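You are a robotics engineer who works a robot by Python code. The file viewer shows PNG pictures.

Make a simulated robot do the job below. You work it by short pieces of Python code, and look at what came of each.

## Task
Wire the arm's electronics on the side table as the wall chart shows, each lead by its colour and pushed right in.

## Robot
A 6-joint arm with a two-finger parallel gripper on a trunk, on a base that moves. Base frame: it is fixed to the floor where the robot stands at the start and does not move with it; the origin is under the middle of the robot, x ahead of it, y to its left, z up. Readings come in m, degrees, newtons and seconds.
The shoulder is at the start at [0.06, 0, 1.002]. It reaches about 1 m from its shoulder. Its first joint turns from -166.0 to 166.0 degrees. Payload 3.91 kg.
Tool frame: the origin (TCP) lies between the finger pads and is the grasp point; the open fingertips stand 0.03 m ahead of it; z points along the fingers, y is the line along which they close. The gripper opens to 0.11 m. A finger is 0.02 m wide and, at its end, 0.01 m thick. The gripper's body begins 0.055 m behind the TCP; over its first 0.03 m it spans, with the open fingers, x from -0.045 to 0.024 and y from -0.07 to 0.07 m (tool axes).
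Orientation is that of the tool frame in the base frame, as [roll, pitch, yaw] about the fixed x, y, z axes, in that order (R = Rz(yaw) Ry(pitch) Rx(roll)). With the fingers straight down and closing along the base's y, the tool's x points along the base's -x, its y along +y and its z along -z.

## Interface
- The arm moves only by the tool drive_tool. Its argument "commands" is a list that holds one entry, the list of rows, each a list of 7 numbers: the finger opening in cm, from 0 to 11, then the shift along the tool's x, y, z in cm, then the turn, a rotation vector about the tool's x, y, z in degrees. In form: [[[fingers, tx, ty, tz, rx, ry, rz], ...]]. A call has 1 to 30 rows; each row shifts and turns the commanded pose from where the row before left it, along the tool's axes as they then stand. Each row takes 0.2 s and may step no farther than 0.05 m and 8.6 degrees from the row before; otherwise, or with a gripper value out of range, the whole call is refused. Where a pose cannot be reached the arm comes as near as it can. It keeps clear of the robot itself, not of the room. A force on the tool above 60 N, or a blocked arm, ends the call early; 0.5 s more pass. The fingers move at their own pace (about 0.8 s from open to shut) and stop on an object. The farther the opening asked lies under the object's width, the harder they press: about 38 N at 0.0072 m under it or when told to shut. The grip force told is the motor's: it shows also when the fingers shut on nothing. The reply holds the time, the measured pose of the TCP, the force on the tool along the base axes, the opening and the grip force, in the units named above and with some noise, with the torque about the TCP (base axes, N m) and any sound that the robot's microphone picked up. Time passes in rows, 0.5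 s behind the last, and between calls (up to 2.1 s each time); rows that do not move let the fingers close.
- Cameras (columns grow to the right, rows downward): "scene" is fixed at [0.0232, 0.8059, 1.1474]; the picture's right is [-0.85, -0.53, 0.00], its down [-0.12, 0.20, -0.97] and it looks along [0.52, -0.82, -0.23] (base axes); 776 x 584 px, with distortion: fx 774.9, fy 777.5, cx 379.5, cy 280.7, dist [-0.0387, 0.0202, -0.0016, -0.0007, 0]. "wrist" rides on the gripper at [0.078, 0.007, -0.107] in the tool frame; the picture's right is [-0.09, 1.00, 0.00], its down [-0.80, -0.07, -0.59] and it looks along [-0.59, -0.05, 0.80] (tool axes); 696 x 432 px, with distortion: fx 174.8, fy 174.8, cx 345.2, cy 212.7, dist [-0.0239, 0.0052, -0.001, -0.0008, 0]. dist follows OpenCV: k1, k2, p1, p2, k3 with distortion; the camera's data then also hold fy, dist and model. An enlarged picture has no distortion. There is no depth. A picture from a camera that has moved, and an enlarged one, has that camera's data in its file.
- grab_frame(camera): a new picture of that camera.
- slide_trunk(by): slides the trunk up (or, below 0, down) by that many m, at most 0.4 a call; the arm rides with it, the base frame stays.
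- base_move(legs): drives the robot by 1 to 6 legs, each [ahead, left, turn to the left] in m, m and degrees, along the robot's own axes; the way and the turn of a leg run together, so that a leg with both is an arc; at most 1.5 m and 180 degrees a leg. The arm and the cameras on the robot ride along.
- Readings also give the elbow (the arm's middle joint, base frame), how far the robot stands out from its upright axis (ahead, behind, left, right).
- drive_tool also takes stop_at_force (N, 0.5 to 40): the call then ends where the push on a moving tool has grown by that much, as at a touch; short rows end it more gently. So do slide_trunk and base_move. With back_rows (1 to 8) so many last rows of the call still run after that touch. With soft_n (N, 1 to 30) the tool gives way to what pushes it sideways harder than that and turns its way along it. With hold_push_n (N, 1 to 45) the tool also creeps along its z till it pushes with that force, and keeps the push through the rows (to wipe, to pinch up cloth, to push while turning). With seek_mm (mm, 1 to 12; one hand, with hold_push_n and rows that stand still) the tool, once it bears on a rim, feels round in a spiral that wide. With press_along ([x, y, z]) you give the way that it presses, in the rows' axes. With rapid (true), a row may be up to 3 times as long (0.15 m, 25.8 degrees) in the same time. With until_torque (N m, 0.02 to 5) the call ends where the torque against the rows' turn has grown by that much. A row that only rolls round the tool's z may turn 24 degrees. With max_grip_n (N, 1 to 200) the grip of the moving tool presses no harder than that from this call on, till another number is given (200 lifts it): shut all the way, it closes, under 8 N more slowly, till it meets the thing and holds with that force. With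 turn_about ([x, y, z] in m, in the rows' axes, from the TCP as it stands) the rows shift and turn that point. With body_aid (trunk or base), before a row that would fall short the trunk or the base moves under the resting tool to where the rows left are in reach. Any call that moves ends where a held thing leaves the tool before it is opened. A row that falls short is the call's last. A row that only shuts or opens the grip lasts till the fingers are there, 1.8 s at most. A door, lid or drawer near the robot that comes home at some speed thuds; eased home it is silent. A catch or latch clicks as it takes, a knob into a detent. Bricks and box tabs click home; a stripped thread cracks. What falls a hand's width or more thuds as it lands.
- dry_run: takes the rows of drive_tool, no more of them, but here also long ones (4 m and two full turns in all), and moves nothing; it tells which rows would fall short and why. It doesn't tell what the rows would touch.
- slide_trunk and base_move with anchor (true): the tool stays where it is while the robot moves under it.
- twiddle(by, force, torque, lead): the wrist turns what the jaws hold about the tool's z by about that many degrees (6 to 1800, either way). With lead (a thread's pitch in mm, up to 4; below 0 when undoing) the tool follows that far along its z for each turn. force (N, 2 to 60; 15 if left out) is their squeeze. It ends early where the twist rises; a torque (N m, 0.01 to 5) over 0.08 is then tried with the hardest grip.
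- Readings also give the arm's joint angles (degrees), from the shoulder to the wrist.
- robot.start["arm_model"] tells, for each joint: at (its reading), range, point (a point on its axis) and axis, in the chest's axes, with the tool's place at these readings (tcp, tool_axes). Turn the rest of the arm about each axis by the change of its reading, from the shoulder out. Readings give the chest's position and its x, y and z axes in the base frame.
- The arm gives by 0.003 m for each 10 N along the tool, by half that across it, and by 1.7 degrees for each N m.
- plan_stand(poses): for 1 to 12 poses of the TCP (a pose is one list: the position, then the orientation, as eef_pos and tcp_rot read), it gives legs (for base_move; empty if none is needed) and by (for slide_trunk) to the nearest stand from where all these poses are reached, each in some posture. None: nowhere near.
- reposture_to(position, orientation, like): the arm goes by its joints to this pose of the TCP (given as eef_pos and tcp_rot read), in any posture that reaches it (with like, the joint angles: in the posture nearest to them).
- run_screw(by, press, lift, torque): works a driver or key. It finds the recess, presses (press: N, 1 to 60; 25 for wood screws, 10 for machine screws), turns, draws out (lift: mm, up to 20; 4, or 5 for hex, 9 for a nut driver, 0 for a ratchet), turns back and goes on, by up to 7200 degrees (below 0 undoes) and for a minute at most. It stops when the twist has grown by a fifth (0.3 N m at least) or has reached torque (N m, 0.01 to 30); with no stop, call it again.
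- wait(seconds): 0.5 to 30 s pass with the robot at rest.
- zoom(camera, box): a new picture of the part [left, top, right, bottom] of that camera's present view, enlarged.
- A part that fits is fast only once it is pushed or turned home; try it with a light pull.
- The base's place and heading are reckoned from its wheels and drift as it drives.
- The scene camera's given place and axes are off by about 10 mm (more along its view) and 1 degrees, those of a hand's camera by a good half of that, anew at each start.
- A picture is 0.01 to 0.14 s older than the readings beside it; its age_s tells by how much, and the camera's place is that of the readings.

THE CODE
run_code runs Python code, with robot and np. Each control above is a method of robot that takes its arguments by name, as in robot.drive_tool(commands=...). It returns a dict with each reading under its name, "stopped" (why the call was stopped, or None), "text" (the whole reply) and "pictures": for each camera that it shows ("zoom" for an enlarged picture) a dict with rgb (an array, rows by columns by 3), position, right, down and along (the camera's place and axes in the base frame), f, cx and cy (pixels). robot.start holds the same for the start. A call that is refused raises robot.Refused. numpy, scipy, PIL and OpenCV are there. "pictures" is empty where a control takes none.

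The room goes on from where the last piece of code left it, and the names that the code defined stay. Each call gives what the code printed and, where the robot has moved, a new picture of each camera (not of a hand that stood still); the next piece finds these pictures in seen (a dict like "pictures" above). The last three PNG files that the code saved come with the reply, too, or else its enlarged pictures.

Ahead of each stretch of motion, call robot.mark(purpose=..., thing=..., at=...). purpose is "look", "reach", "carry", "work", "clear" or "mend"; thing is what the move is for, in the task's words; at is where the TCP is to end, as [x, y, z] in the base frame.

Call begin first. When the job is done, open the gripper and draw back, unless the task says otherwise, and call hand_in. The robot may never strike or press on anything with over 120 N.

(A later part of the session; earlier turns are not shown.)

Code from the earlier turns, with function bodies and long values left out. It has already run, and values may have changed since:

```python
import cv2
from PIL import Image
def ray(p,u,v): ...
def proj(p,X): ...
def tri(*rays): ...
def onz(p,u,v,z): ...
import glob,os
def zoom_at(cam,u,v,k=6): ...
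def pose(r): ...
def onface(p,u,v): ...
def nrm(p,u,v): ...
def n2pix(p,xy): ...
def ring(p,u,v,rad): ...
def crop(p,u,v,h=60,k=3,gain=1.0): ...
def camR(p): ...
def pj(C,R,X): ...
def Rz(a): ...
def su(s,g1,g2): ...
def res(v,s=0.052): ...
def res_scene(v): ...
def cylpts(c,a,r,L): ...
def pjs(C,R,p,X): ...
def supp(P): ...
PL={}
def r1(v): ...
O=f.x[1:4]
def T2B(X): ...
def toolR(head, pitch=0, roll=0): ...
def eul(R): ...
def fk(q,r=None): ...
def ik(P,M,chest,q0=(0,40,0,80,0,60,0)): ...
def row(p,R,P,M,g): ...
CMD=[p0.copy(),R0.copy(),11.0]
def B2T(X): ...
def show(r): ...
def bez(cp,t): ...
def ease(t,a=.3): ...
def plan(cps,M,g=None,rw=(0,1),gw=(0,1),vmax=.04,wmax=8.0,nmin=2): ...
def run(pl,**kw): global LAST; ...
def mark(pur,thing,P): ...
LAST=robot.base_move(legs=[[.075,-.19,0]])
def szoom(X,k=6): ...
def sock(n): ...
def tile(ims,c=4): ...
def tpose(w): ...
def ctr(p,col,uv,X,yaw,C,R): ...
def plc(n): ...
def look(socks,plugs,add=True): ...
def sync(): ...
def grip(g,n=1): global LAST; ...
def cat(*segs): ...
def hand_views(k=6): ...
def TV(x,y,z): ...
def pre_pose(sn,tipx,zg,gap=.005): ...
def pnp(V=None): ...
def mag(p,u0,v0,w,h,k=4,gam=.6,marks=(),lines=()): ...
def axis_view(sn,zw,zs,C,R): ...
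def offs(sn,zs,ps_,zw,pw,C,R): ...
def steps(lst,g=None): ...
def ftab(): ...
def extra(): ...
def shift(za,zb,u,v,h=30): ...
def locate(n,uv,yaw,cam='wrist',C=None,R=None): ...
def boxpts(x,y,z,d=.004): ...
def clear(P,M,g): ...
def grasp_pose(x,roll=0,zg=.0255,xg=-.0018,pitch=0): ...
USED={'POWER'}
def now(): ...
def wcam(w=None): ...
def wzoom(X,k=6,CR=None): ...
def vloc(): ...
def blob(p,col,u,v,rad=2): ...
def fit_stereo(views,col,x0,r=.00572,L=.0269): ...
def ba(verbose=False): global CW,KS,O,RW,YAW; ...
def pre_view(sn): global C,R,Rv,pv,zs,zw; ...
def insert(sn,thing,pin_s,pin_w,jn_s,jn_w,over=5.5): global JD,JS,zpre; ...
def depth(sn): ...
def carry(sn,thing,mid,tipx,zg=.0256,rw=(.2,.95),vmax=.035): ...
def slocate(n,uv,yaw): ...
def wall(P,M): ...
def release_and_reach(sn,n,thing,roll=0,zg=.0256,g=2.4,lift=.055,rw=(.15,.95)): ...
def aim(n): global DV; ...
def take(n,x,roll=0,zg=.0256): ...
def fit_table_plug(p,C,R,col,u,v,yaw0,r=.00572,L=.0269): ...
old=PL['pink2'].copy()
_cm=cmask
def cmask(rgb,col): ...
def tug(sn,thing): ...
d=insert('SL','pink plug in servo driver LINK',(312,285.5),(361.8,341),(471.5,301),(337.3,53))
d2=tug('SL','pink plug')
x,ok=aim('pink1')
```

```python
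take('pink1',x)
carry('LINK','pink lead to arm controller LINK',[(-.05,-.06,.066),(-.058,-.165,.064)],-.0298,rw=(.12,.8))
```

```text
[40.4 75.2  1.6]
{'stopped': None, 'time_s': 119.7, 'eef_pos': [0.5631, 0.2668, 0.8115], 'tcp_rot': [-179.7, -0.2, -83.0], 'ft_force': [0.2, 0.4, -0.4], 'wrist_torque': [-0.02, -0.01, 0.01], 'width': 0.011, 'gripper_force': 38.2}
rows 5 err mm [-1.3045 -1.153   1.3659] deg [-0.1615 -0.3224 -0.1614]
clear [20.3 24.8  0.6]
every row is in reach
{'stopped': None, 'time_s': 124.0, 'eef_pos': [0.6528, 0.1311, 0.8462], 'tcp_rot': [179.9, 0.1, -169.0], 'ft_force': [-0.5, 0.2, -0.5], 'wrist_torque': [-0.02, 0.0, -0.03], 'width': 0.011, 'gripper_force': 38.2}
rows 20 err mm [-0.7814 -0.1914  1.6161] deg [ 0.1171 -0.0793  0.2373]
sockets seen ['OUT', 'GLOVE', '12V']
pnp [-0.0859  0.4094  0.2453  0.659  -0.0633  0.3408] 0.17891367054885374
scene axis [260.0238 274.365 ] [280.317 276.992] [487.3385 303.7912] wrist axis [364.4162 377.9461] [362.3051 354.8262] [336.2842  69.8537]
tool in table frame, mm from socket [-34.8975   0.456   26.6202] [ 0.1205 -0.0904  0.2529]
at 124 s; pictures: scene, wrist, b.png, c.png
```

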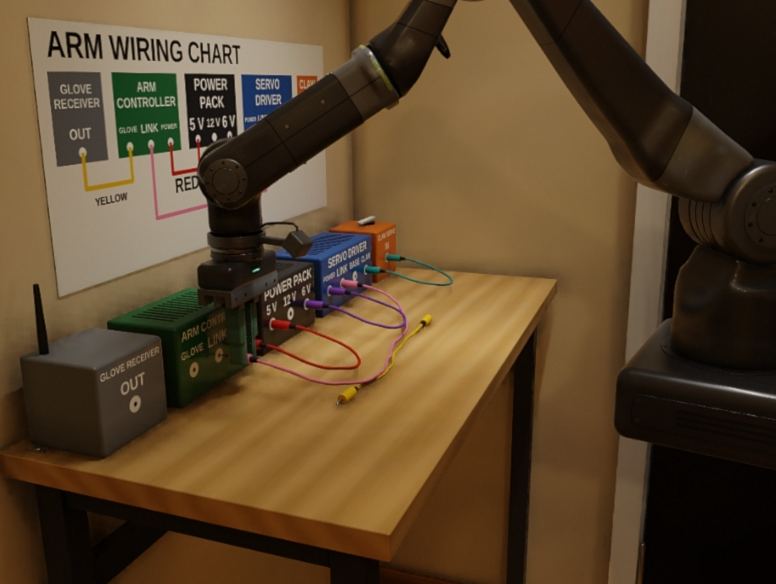

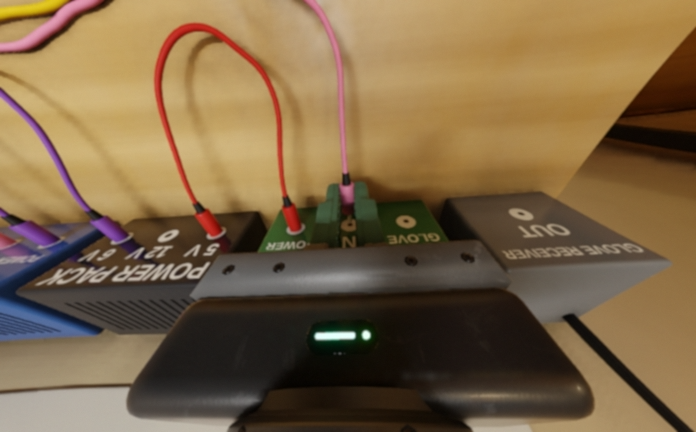

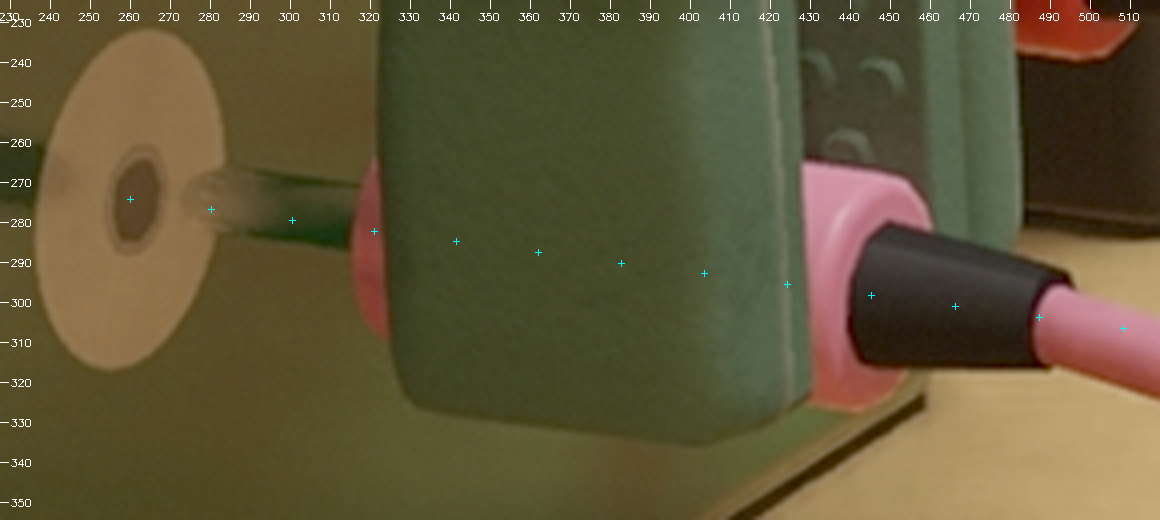

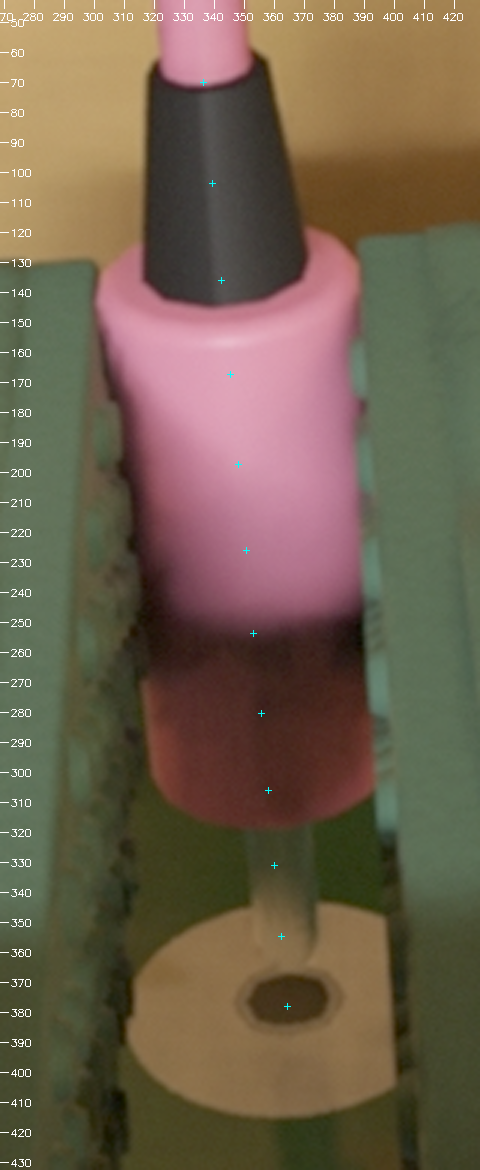

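```python
CMD[0]=(CMD[0]+pv)/2
d=insert('LINK','pink plug in arm controller LINK',(290,275.4),(363,348),(491,304.5),(337.7,62))
assert d<39.2 and not LAST['stopped']
d2=tug('LINK','pink plug');assert d2-d<.3
slocate('yel2',(426,320),-90);os.replace('a.png','b.png')
slocate('yel1',(346,396),90)
```

```text
dy dz xs xw mm [ 0.2452  0.7431 -7.5846 -7.0309]
dy dz xs xw mm [  0.2885   0.0673 -56.0367 -56.1378]
to go 17.787261674559993
{'stopped': None, 'time_s': 126.2, 'eef_pos': [0.6716, 0.133, 0.8459], 'tcp_rot': [-179.9, -0.9, -169.1], 'ft_force': [-13.6, -4.3, 0.4], 'wrist_torque': [-0.04, 0.29, -0.01], 'width': 0.011, 'gripper_force': 38.1}
rows 10 err mm [-4.8143 -2.6142  0.9491] deg [-0.2673  0.8652  0.138 ]
['heard: snap'] F table [-14.1638  -1.6846   0.4   ]
junction mm from face, height [38.3595 -0.1369] match 0.795
{'stopped': None, 'time_s': 127.0, 'eef_pos': [0.6713, 0.1329, 0.8456], 'tcp_rot': [-179.9, -0.2, -169.1], 'ft_force': [1.5, 0.5, -1.8], 'wrist_torque': [0.01, 0.07, -0.01], 'width': 0.011, 'gripper_force': 38.1}
rows 3 err mm [ 1.9948 -1.3628  1.0991] deg [-0.1358  0.1776  0.1374]
[] F table [ 1.567   0.2111 -1.8   ]
junction mm from face, height [38.2634 -0.4179] match 0.8
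yel2 [ -0.1611  -0.4805 -76.1901] 5.01
yel1 [-0.1633 -0.1738 93.6719] 9.48
at 127 s; pictures: scene, wrist, c.png, b.png, a.png
```

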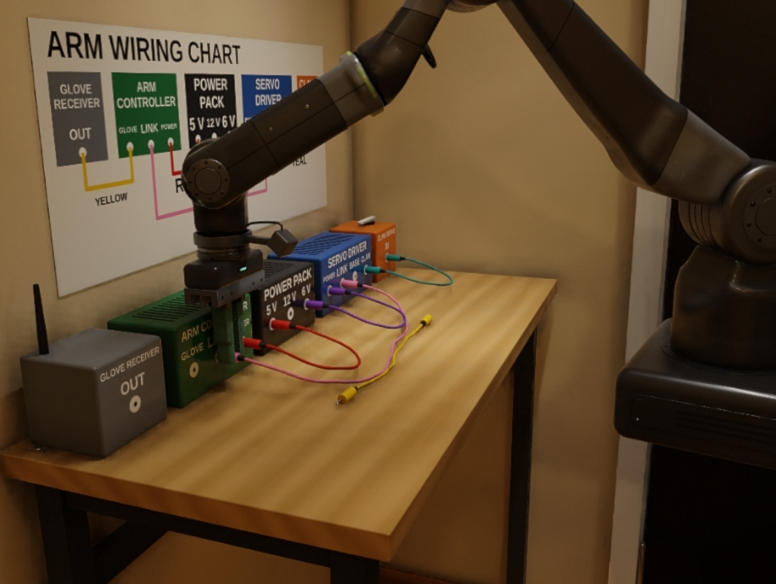

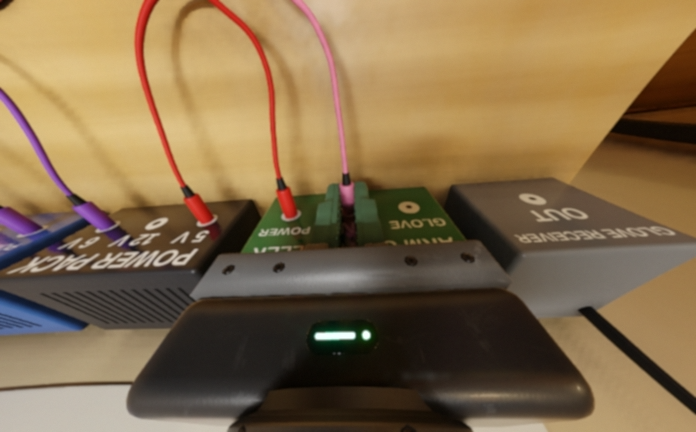

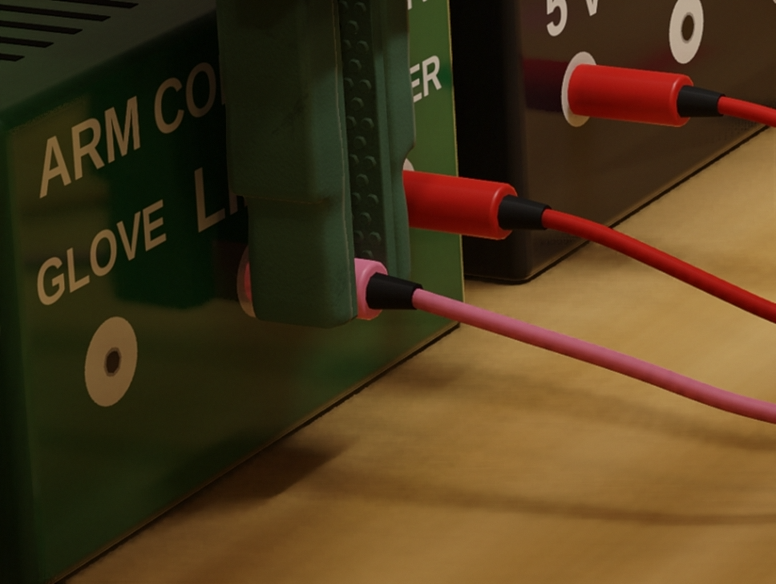

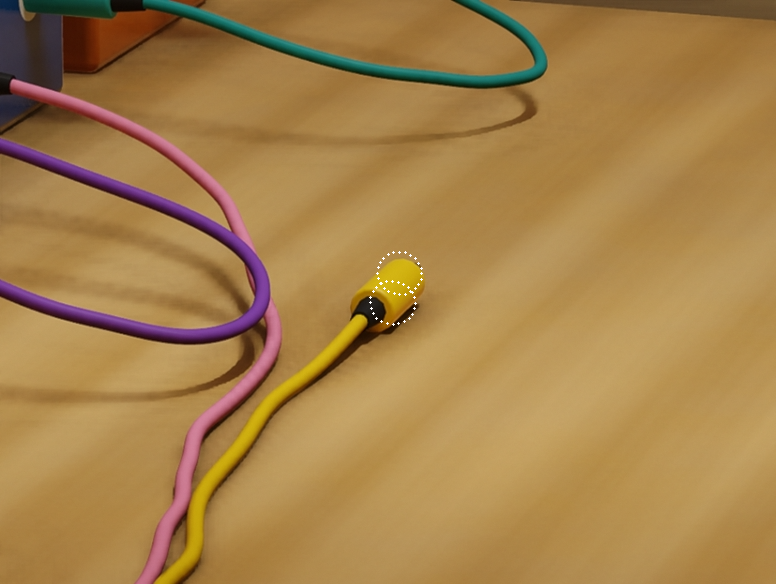

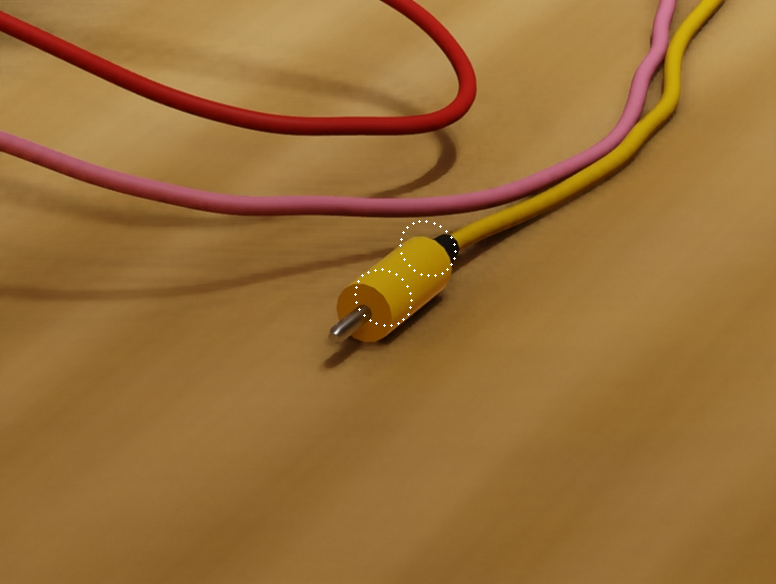

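```python
z,_=szoom([-.1639,-.1645,.0057]);a=cv2.GaussianBlur(z['rgb'],(0,0),1)
for u,v in((375,325),(400,270),(425,290),(350,295),(300,400),(400,330),(330,362),(435,305)): print(u,v,a[v,u])
_cm2=cmask
def cmask(rgb,col):
    if col!='yel': return _cm2(rgb,col)
    a=cv2.GaussianBlur(rgb,(0,0),0.8).astype(float);r,g,b=a[...,0],a[...,1],a[...,2]
    return ((b<.14*r)&(g>.52*r)&(r>85))|((b<.26*r)&(g>.72*r)&(r>70))
slocate('yel1',(346,396),90);os.replace('a.png','b.png');assert np.linalg.norm(PL['yel1'][:2]-[-.164,-.1645])<.005 and abs(PL['yel1'][2]-90)<6
release_and_reach('LINK','yel1','yellow lead, left plug',g=2.0)
x,ok=aim('yel1');print(ok)
```

```text
375 325 [125  69   0]
400 270 [178 141  11]
425 290 [147  98   4]
350 295 [127  71   0]
300 400 [154 113  59]
400 330 [35 17  2]
330 362 [77 43 17]
435 305 [56 31 10]
yel1 [-0.1644 -0.1669 87.1079] 2.74
clear [ 10.2   8.8  34.6 592. ]
every row is in reach
{'stopped': None, 'time_s': 128.0, 'eef_pos': [0.6696, 0.1337, 0.8462], 'tcp_rot': [-179.8, -0.1, -169.0], 'ft_force': [0.1, 0.0, -0.5], 'wrist_torque': [0.04, 0.02, 0.01], 'width': 0.0227, 'gripper_force': 0.0}
{'stopped': None, 'time_s': 131.9, 'eef_pos': [0.5201, 0.0937, 0.8453], 'tcp_rot': [180.0, -0.3, -81.9], 'ft_force': [0.9, 0.8, 0.2], 'wrist_torque': [-0.01, -0.01, -0.01], 'width': 0.0199, 'gripper_force': 0.1}
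rows 18 err mm [-0.6503 -0.8876  1.1738] deg [-0.2971 -0.0417  0.2293]
sockets seen []
yel1 [-0.1641 -0.1668 86.1999] 2.39 was [-0.1644 -0.1669 87.1079]
cmd - seen mm [ 0.936   0.1272 -0.7873]
True
at 132 s; pictures: scene, wrist, b.png, a.png
```

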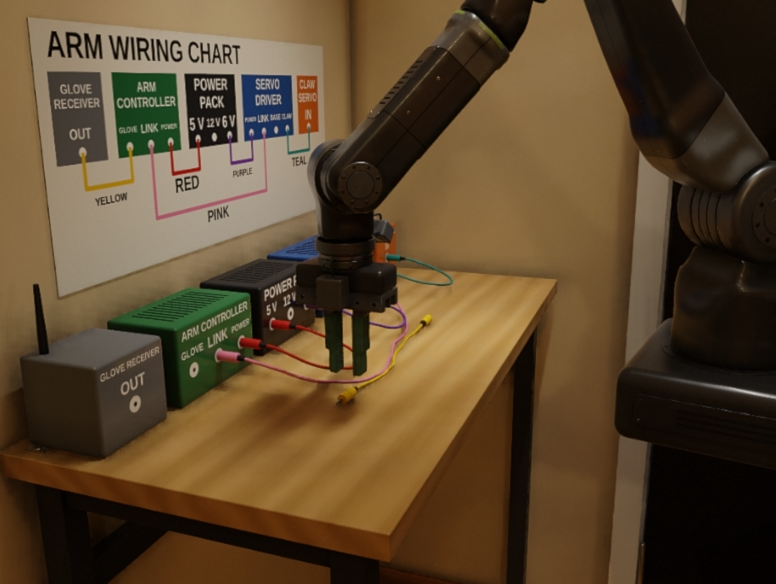

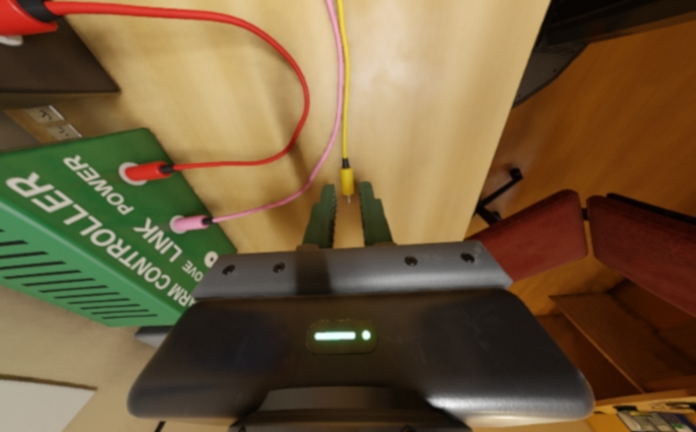

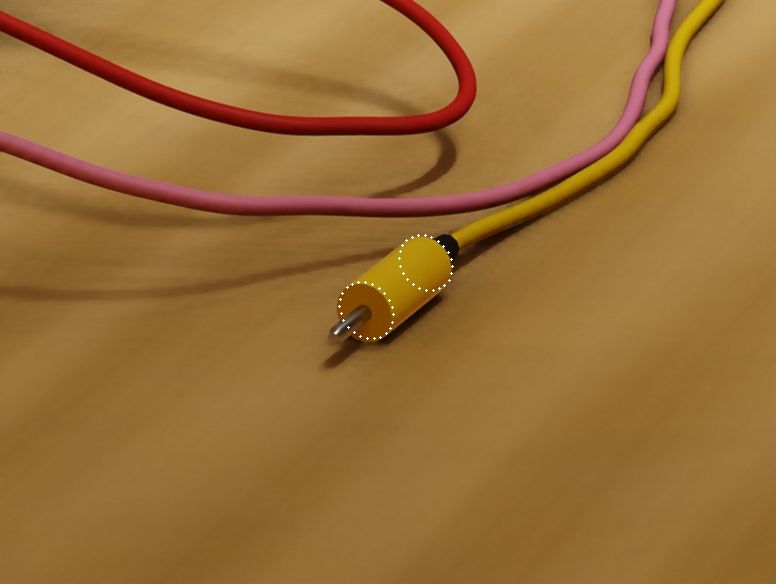

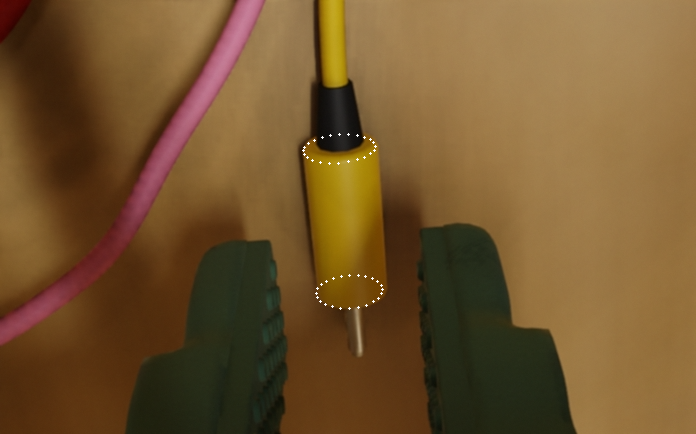

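```python
take('yel1',x)
carry('OUT','yellow lead to glove receiver OUT',[(-.27,-.11,.062),(-.34,.045,.068),(-.12,.005,.066)],-.0298,rw=(.34,.92))
```

```text
[114.4 151.2   1.6]
{'stopped': None, 'time_s': 133.8, 'eef_pos': [0.5218, 0.0943, 0.8117], 'tcp_rot': [-180.0, 0.0, -82.8], 'ft_force': [0.2, 0.1, 0.0], 'wrist_torque': [0.0, 0.0, 0.0], 'width': 0.0109, 'gripper_force': 37.9}
rows 5 err mm [-0.1856 -0.5192  1.3611] deg [ 0.     -0.      0.2373]
clear [20.5 24.8  0.8]
every row is in reach
{'stopped': None, 'time_s': 138.9, 'eef_pos': [0.6225, 0.2929, 0.8454], 'tcp_rot': [-179.9, -0.1, -169.1], 'ft_force': [0.0, 0.2, -0.5], 'wrist_torque': [-0.01, -0.03, 0.03], 'width': 0.0109, 'gripper_force': 37.7}
rows 24 err mm [-0.2341 -0.6713  0.8161] deg [-0.117   0.0794  0.1373]
sockets seen ['GLOVE', '12V']
pnp [ 0.8465  1.1696  0.3149 -0.0102 -0.5618  0.3873] 0.4869548075737852
scene axis [244.2428 266.9648] [266.9807 270.6606] [499.7885 308.5003] wrist axis [364.437 381.568] [362.2452 358.2437] [335.2175  70.6314]
tool in table frame, mm from socket [-33.9295   0.6042  26.27  ] [-0.1648  0.0426  0.1234]
at 139 s; pictures: scene, wrist, b.png, c.png
```

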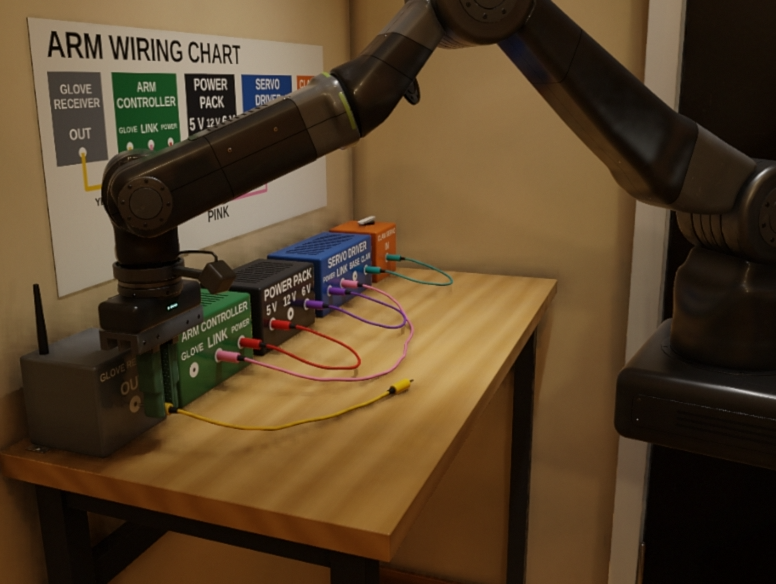

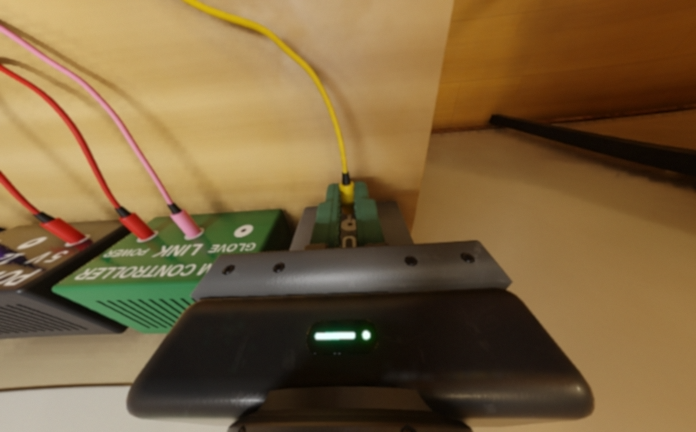

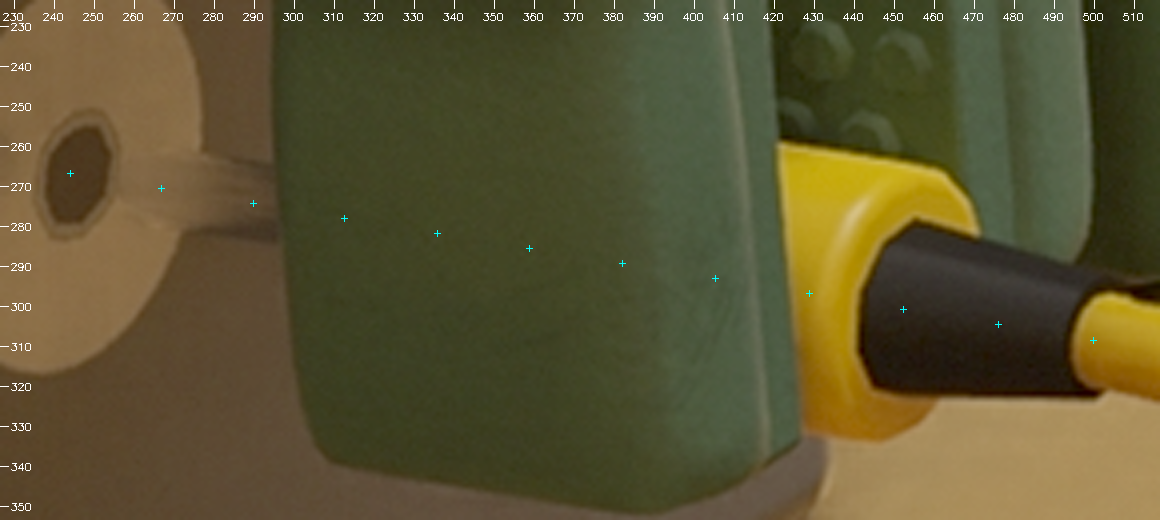

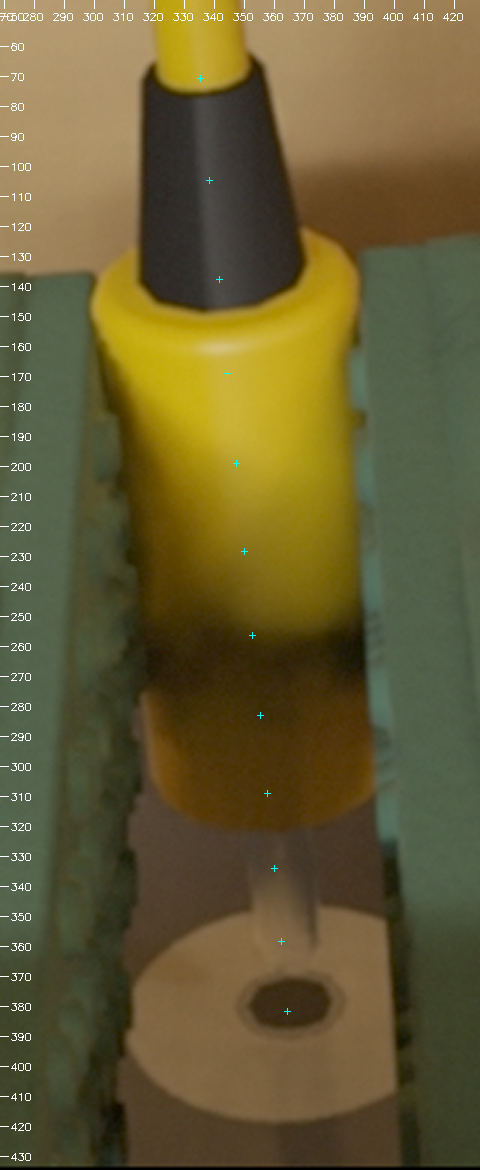

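```python
CMD[0]=(CMD[0]+pv)/2
d=insert('OUT','yellow plug in glove receiver OUT',(280,271.8),(362.3,350),(502,308.7),(335.3,66))
assert d<39.2 and not LAST['stopped']
d2=tug('OUT','yellow plug');assert d2-d<.3
s=robot.grab_frame(camera='scene')['pictures']['scene'];Pb=blob(s,'yel',398,388,rad=3);print(Pb.mean(0))
slocate('yel2',Pb.mean(0),-110);os.replace('a.png','b.png');assert np.linalg.norm(PL['yel2'][:2]-[-.21,-.21])<.035 and abs(PL['yel2'][2]+110)<20
release_and_reach('OUT','yel2','yellow lead, right plug',rw=(.1,.97))
x,ok=aim('yel2');print(ok)
```

```text
dy dz xs xw mm [ 0.147   0.2692 -7.9952 -6.932 ]
dy dz xs xw mm [  0.0725   0.0688 -55.5221 -55.6865]
to go 17.304270705344393
{'stopped': None, 'time_s': 141.2, 'eef_pos': [0.6408, 0.2967, 0.846], 'tcp_rot': [-179.7, -0.7, -169.2], 'ft_force': [-11.4, -4.4, 0.6], 'wrist_torque': [-0.1, 0.25, -0.04], 'width': 0.0109, 'gripper_force': 37.7}
rows 10 err mm [-4.7358 -1.3635  0.7502] deg [-0.4256  0.6315  0.039 ]
['heard: snap'] F table [-12.0211  -2.1937   0.6   ]
junction mm from face, height [38.3473  0.2834] match 0.848
{'stopped': None, 'time_s': 142.1, 'eef_pos': [0.6405, 0.2965, 0.8457], 'tcp_rot': [-179.8, 0.1, -169.1], 'ft_force': [5.3, 1.2, -2.4], 'wrist_torque': [0.03, -0.04, 0.03], 'width': 0.0109, 'gripper_force': 38.1}
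rows 3 err mm [ 1.6312 -0.2962  0.9002] deg [-0.1776 -0.1358  0.137 ]
[] F table [ 5.4309  0.1892 -2.4   ]
junction mm from face, height [38.3652 -0.1553] match 0.853
[396.9294 387.8941]
yel2 [  -0.211    -0.204  -106.9388] 3.69
clear [ 10.2   8.3  34.6 610. ]
every row is in reach
{'stopped': None, 'time_s': 143.3, 'eef_pos': [0.6388, 0.2953, 0.8461], 'tcp_rot': [-179.7, 0.1, -169.1], 'ft_force': [-0.4, -0.4, 0.9], 'wrist_torque': [0.02, -0.05, 0.01], 'width': 0.023, 'gripper_force': 0.1}
{'stopped': None, 'time_s': 147.6, 'eef_pos': [0.4795, 0.0504, 0.8467], 'tcp_rot': [-180.0, 0.0, 84.0], 'ft_force': [-0.2, 0.2, -0.5], 'wrist_torque': [0.0, -0.02, 0.02], 'width': 0.023, 'gripper_force': 0.0}
rows 20 err mm [-0.5343 -0.5041  2.5738] deg [-0.     0.     0.176]
sockets seen ['12V']
pnp [-0.403   0.0068 -0.6007  0.5137  0.647  -0.3373] 0.30347935952220073
yel2 [  -0.2102   -0.2042 -113.3528] 2.99 was [  -0.211    -0.204  -106.9388]
cmd - seen mm [ 1.1935  0.1377 -1.3666]
False
at 148 s; pictures: scene, wrist, c.png, b.png, a.png
```

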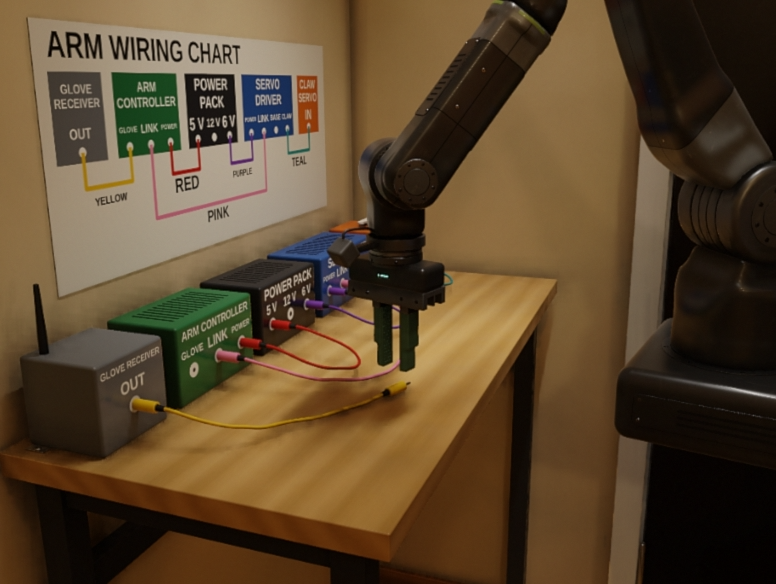

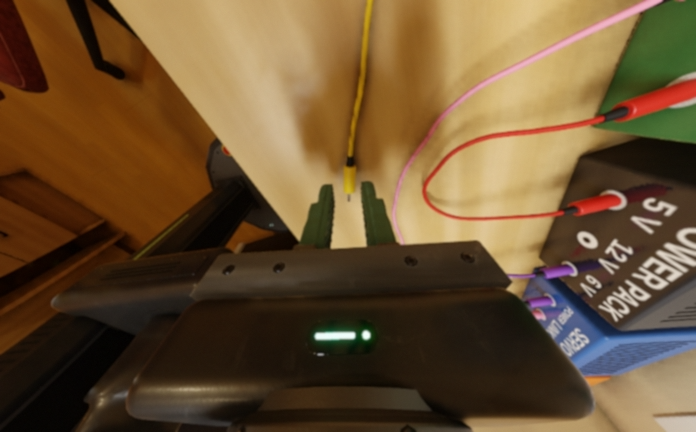

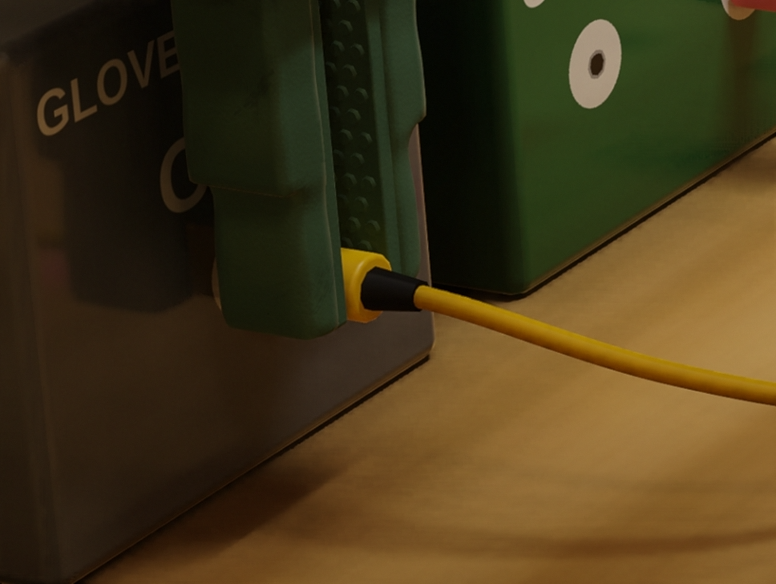

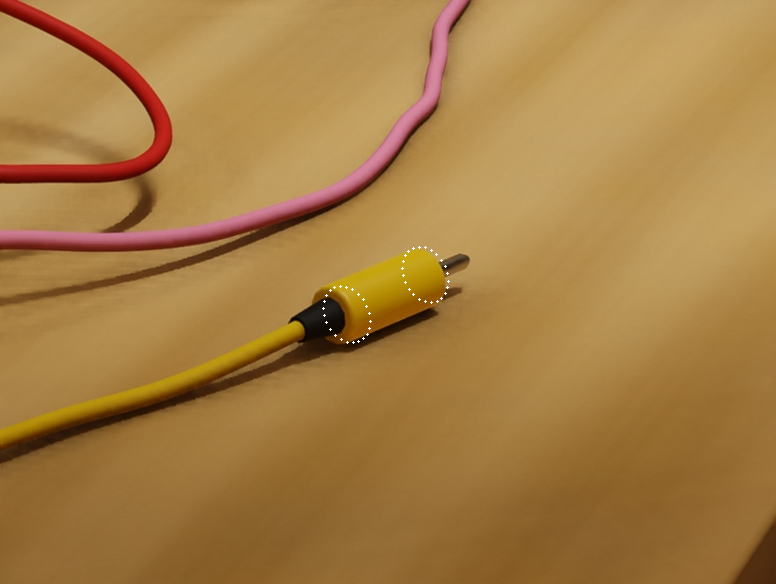

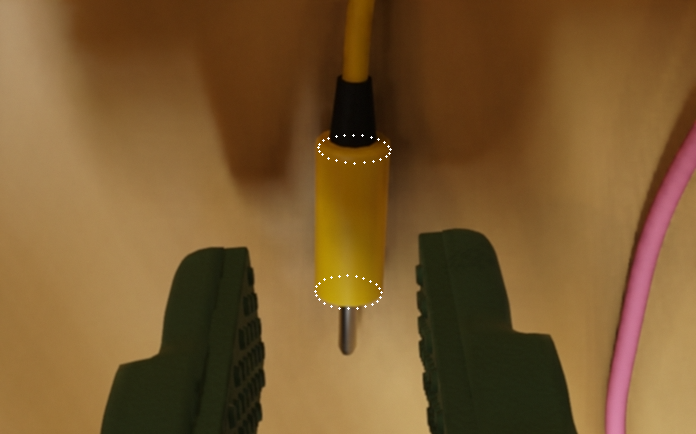

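```python
x[2]=-112.7;x[1]+=.0004
take('yel2',x)
carry('GLOVE','yellow lead to arm controller GLOVE',[(-.21,-.135,.07),(-.11,-.108,.066)],-.0300,rw=(.08,.95))
```

```text
[158.4 195.2   1.6]
{'stopped': None, 'time_s': 149.7, 'eef_pos': [0.4816, 0.0512, 0.8117], 'tcp_rot': [179.9, 0.2, 78.2], 'ft_force': [-0.1, 0.0, -0.8], 'wrist_torque': [0.01, 0.01, 0.0], 'width': 0.0111, 'gripper_force': 38.2}
rows 6 err mm [-0.5647 -0.0894  1.9404] deg [-0.2163 -0.0567  0.1374]
clear [20.5 25.   0.2]
every row is in reach
{'stopped': None, 'time_s': 154.1, 'eef_pos': [0.6418, 0.1857, 0.8461], 'tcp_rot': [179.9, -0.2, -169.4], 'ft_force': [0.7, -0.5, 0.4], 'wrist_torque': [0.0, 0.02, -0.03], 'width': 0.0111, 'gripper_force': 38.2}
rows 21 err mm [-1.2934  0.3049  1.5161] deg [ 0.0612  0.2151 -0.163 ]
sockets seen ['12V']
pnp [ 0.4734  0.3139 -0.1992  0.3543 -0.1528  0.6012] 0.25020322607468287
scene axis [254.2205 271.5866] [275.2864 274.5146] [490.4241 304.4171] wrist axis [360.4387 377.5677] [358.2112 354.5489] [330.8302  71.5951]
tool in table frame, mm from socket [-36.0042   0.39    26.7969] [ 0.0932  0.2149 -0.0484]
at 154 s; pictures: scene, wrist, b.png, c.png
```

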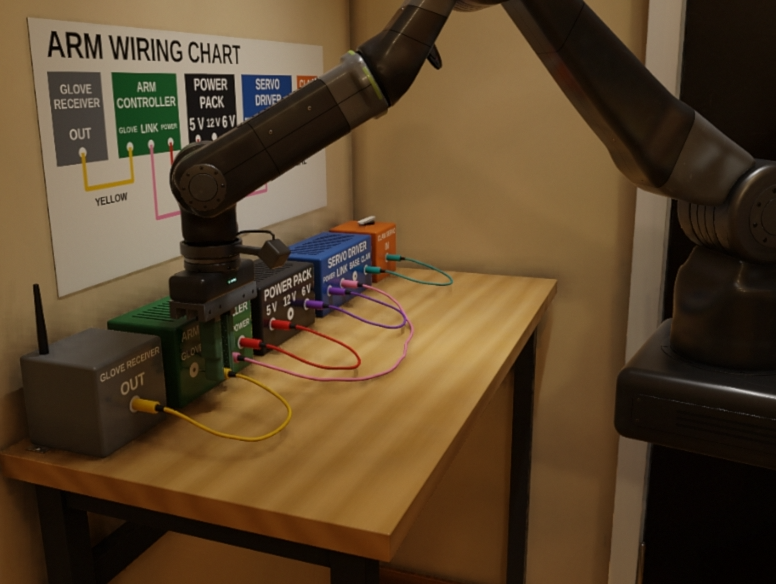

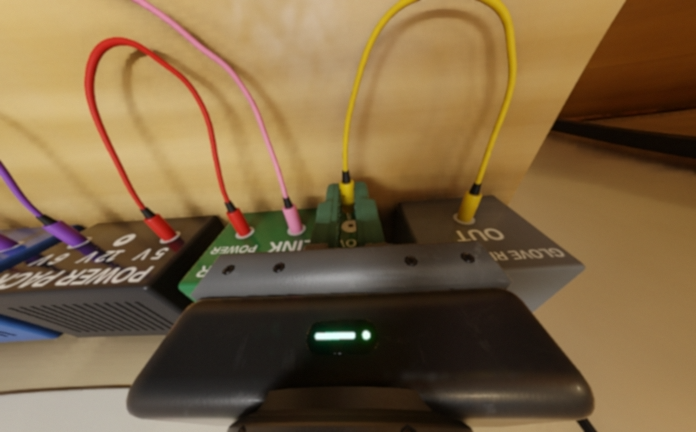

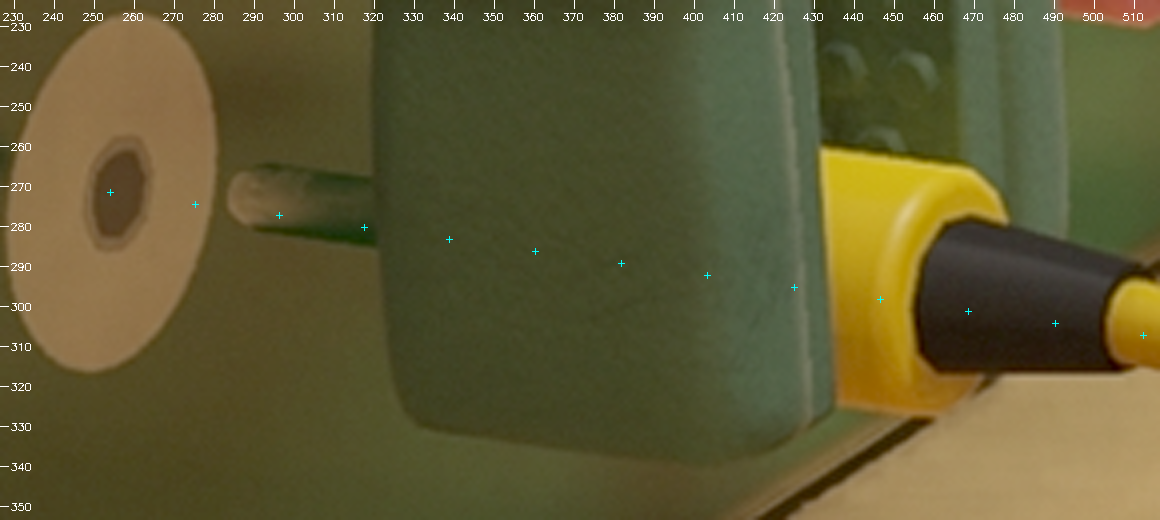

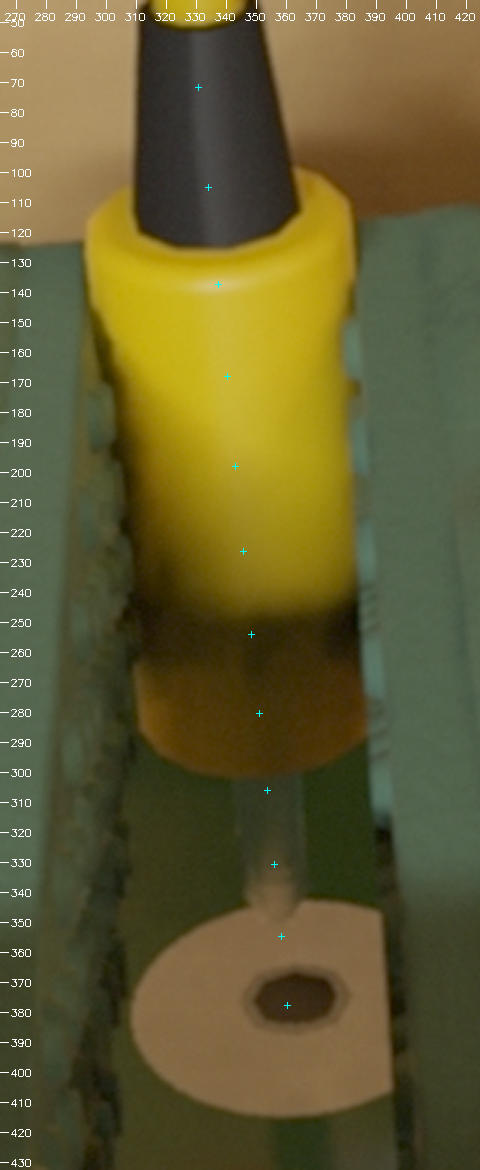

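```python
d=insert('GLOVE','yellow plug in arm controller GLOVE',(298,273.2),(353.4,336),(508,303.3),(327.5,43),over=6)
assert d<39.0 and not LAST['stopped']
d2=tug('GLOVE','yellow plug');assert d2-d<.3
USED.add('GLOVE')
E=O+TV(-.2,-.17,.27);mark('clear','the wired electronics',E)
grip(2.3)
run(plan([CMD[0]+TV(0,0,.1),E],CMD[1],g=8.0,gw=(.45,1),vmax=.035))
ims=[]
for n in ['OUT','GLOVE','LINK','POWER','5V','6V','SP','SL','SC','IN']:
    z,uv=szoom(sock(n));ims.append(mag(z,uv[0]+30,uv[1]-15,190,150,2,.7))
tile(ims[:6],3).save('a.png');tile(ims[6:],2).save('b.png')
Image.fromarray(robot.zoom(camera='scene',box=[80,200,470,460])['pictures']['zoom']['rgb']).save('c.png')
```

```text
dy dz xs xw mm [ -0.4486   0.7651 -10.131   -9.5571]
dy dz xs xw mm [ -0.0403   0.7355 -59.0239 -59.4228]
to go 20.923340214363286
{'stopped': None, 'time_s': 156.8, 'eef_pos': [0.6622, 0.1883, 0.8459], 'tcp_rot': [-179.8, -0.9, -169.0], 'ft_force': [-17.0, -4.9, 0.1], 'wrist_torque': [-0.1, 0.31, -0.01], 'width': 0.0111, 'gripper_force': 38.1}
rows 12 err mm [-7.2594 -2.5635  1.4812] deg [-0.3663  0.8461  0.2388]
['heard: snap'] F table [-17.616   -1.6392   0.1   ]
junction mm from face, height [38.0569  0.4582] match 0.827
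{'stopped': None, 'time_s': 157.6, 'eef_pos': [0.6619, 0.1881, 0.8456], 'tcp_rot': [179.9, -0.1, -169.1], 'ft_force': [0.4, 0.1, -2.4], 'wrist_torque': [0.03, 0.05, -0.02], 'width': 0.0111, 'gripper_force': 38.4}
rows 3 err mm [ 0.262  -1.2768  1.6312] deg [0.0794 0.117  0.1371]
[] F table [ 0.4116  0.0235 -2.4   ]
junction mm from face, height [38.1218 -0.0263] match 0.835
{'stopped': None, 'time_s': 158.7, 'eef_pos': [0.661, 0.1891, 0.8467], 'tcp_rot': [-180.0, -0.1, -169.0], 'ft_force': [0.5, 0.2, -0.5], 'wrist_torque': [-0.01, -0.03, -0.03], 'width': 0.0231, 'gripper_force': 0.1}
{'stopped': None, 'time_s': 162.3, 'eef_pos': [0.4912, 0.0949, 1.0528], 'tcp_rot': [-179.9, 0.1, -168.9], 'ft_force': [0.1, 0.3, 0.0], 'wrist_torque': [-0.01, -0.03, 0.0], 'width': 0.0805, 'gripper_force': 0.2}
rows 13 err mm [-0.9865 -0.8119  3.2399] deg [-0.0792 -0.1171  0.3371]
at 162 s; pictures: scene, wrist, a.png, b.png, c.png
```

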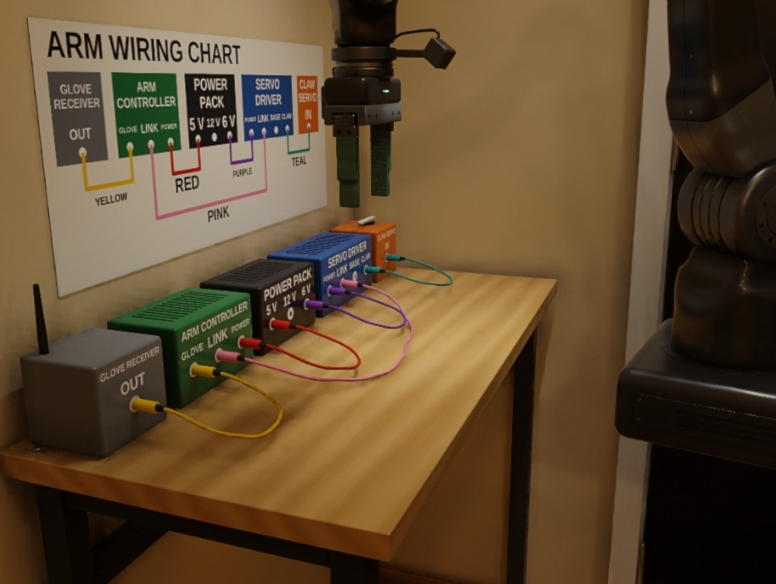

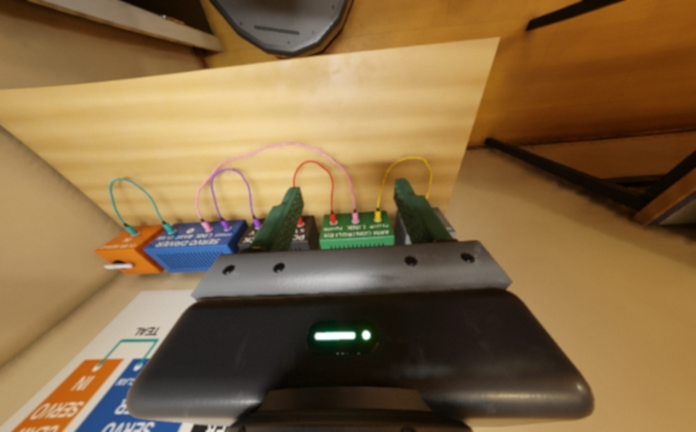

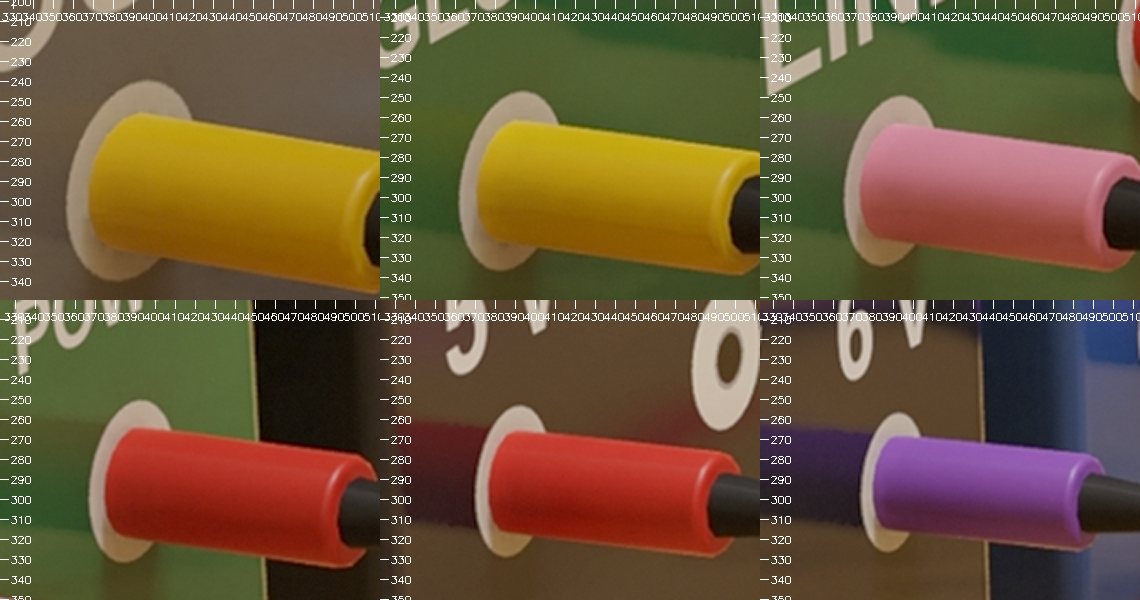

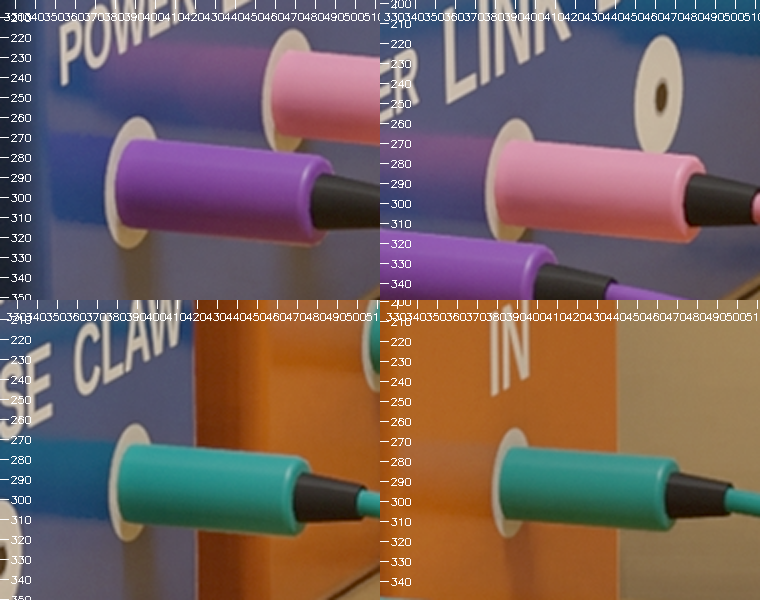

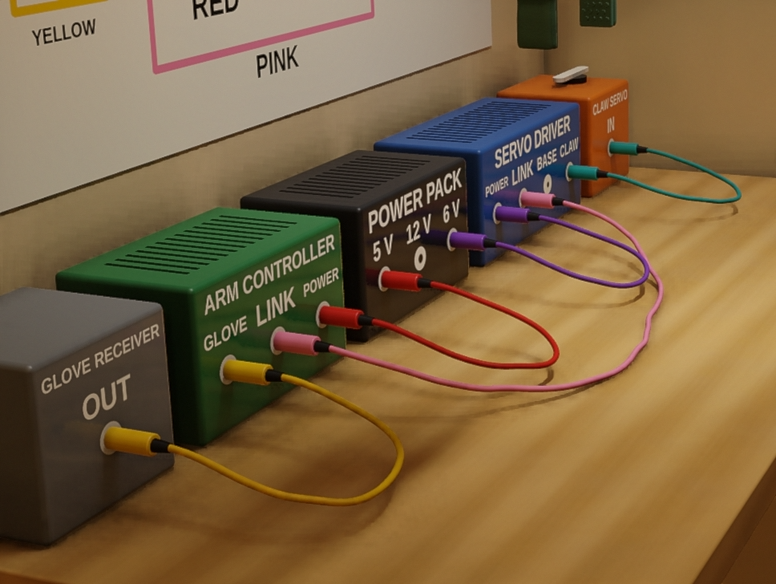

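Request:
hand_in()

```text
Handed in.
```

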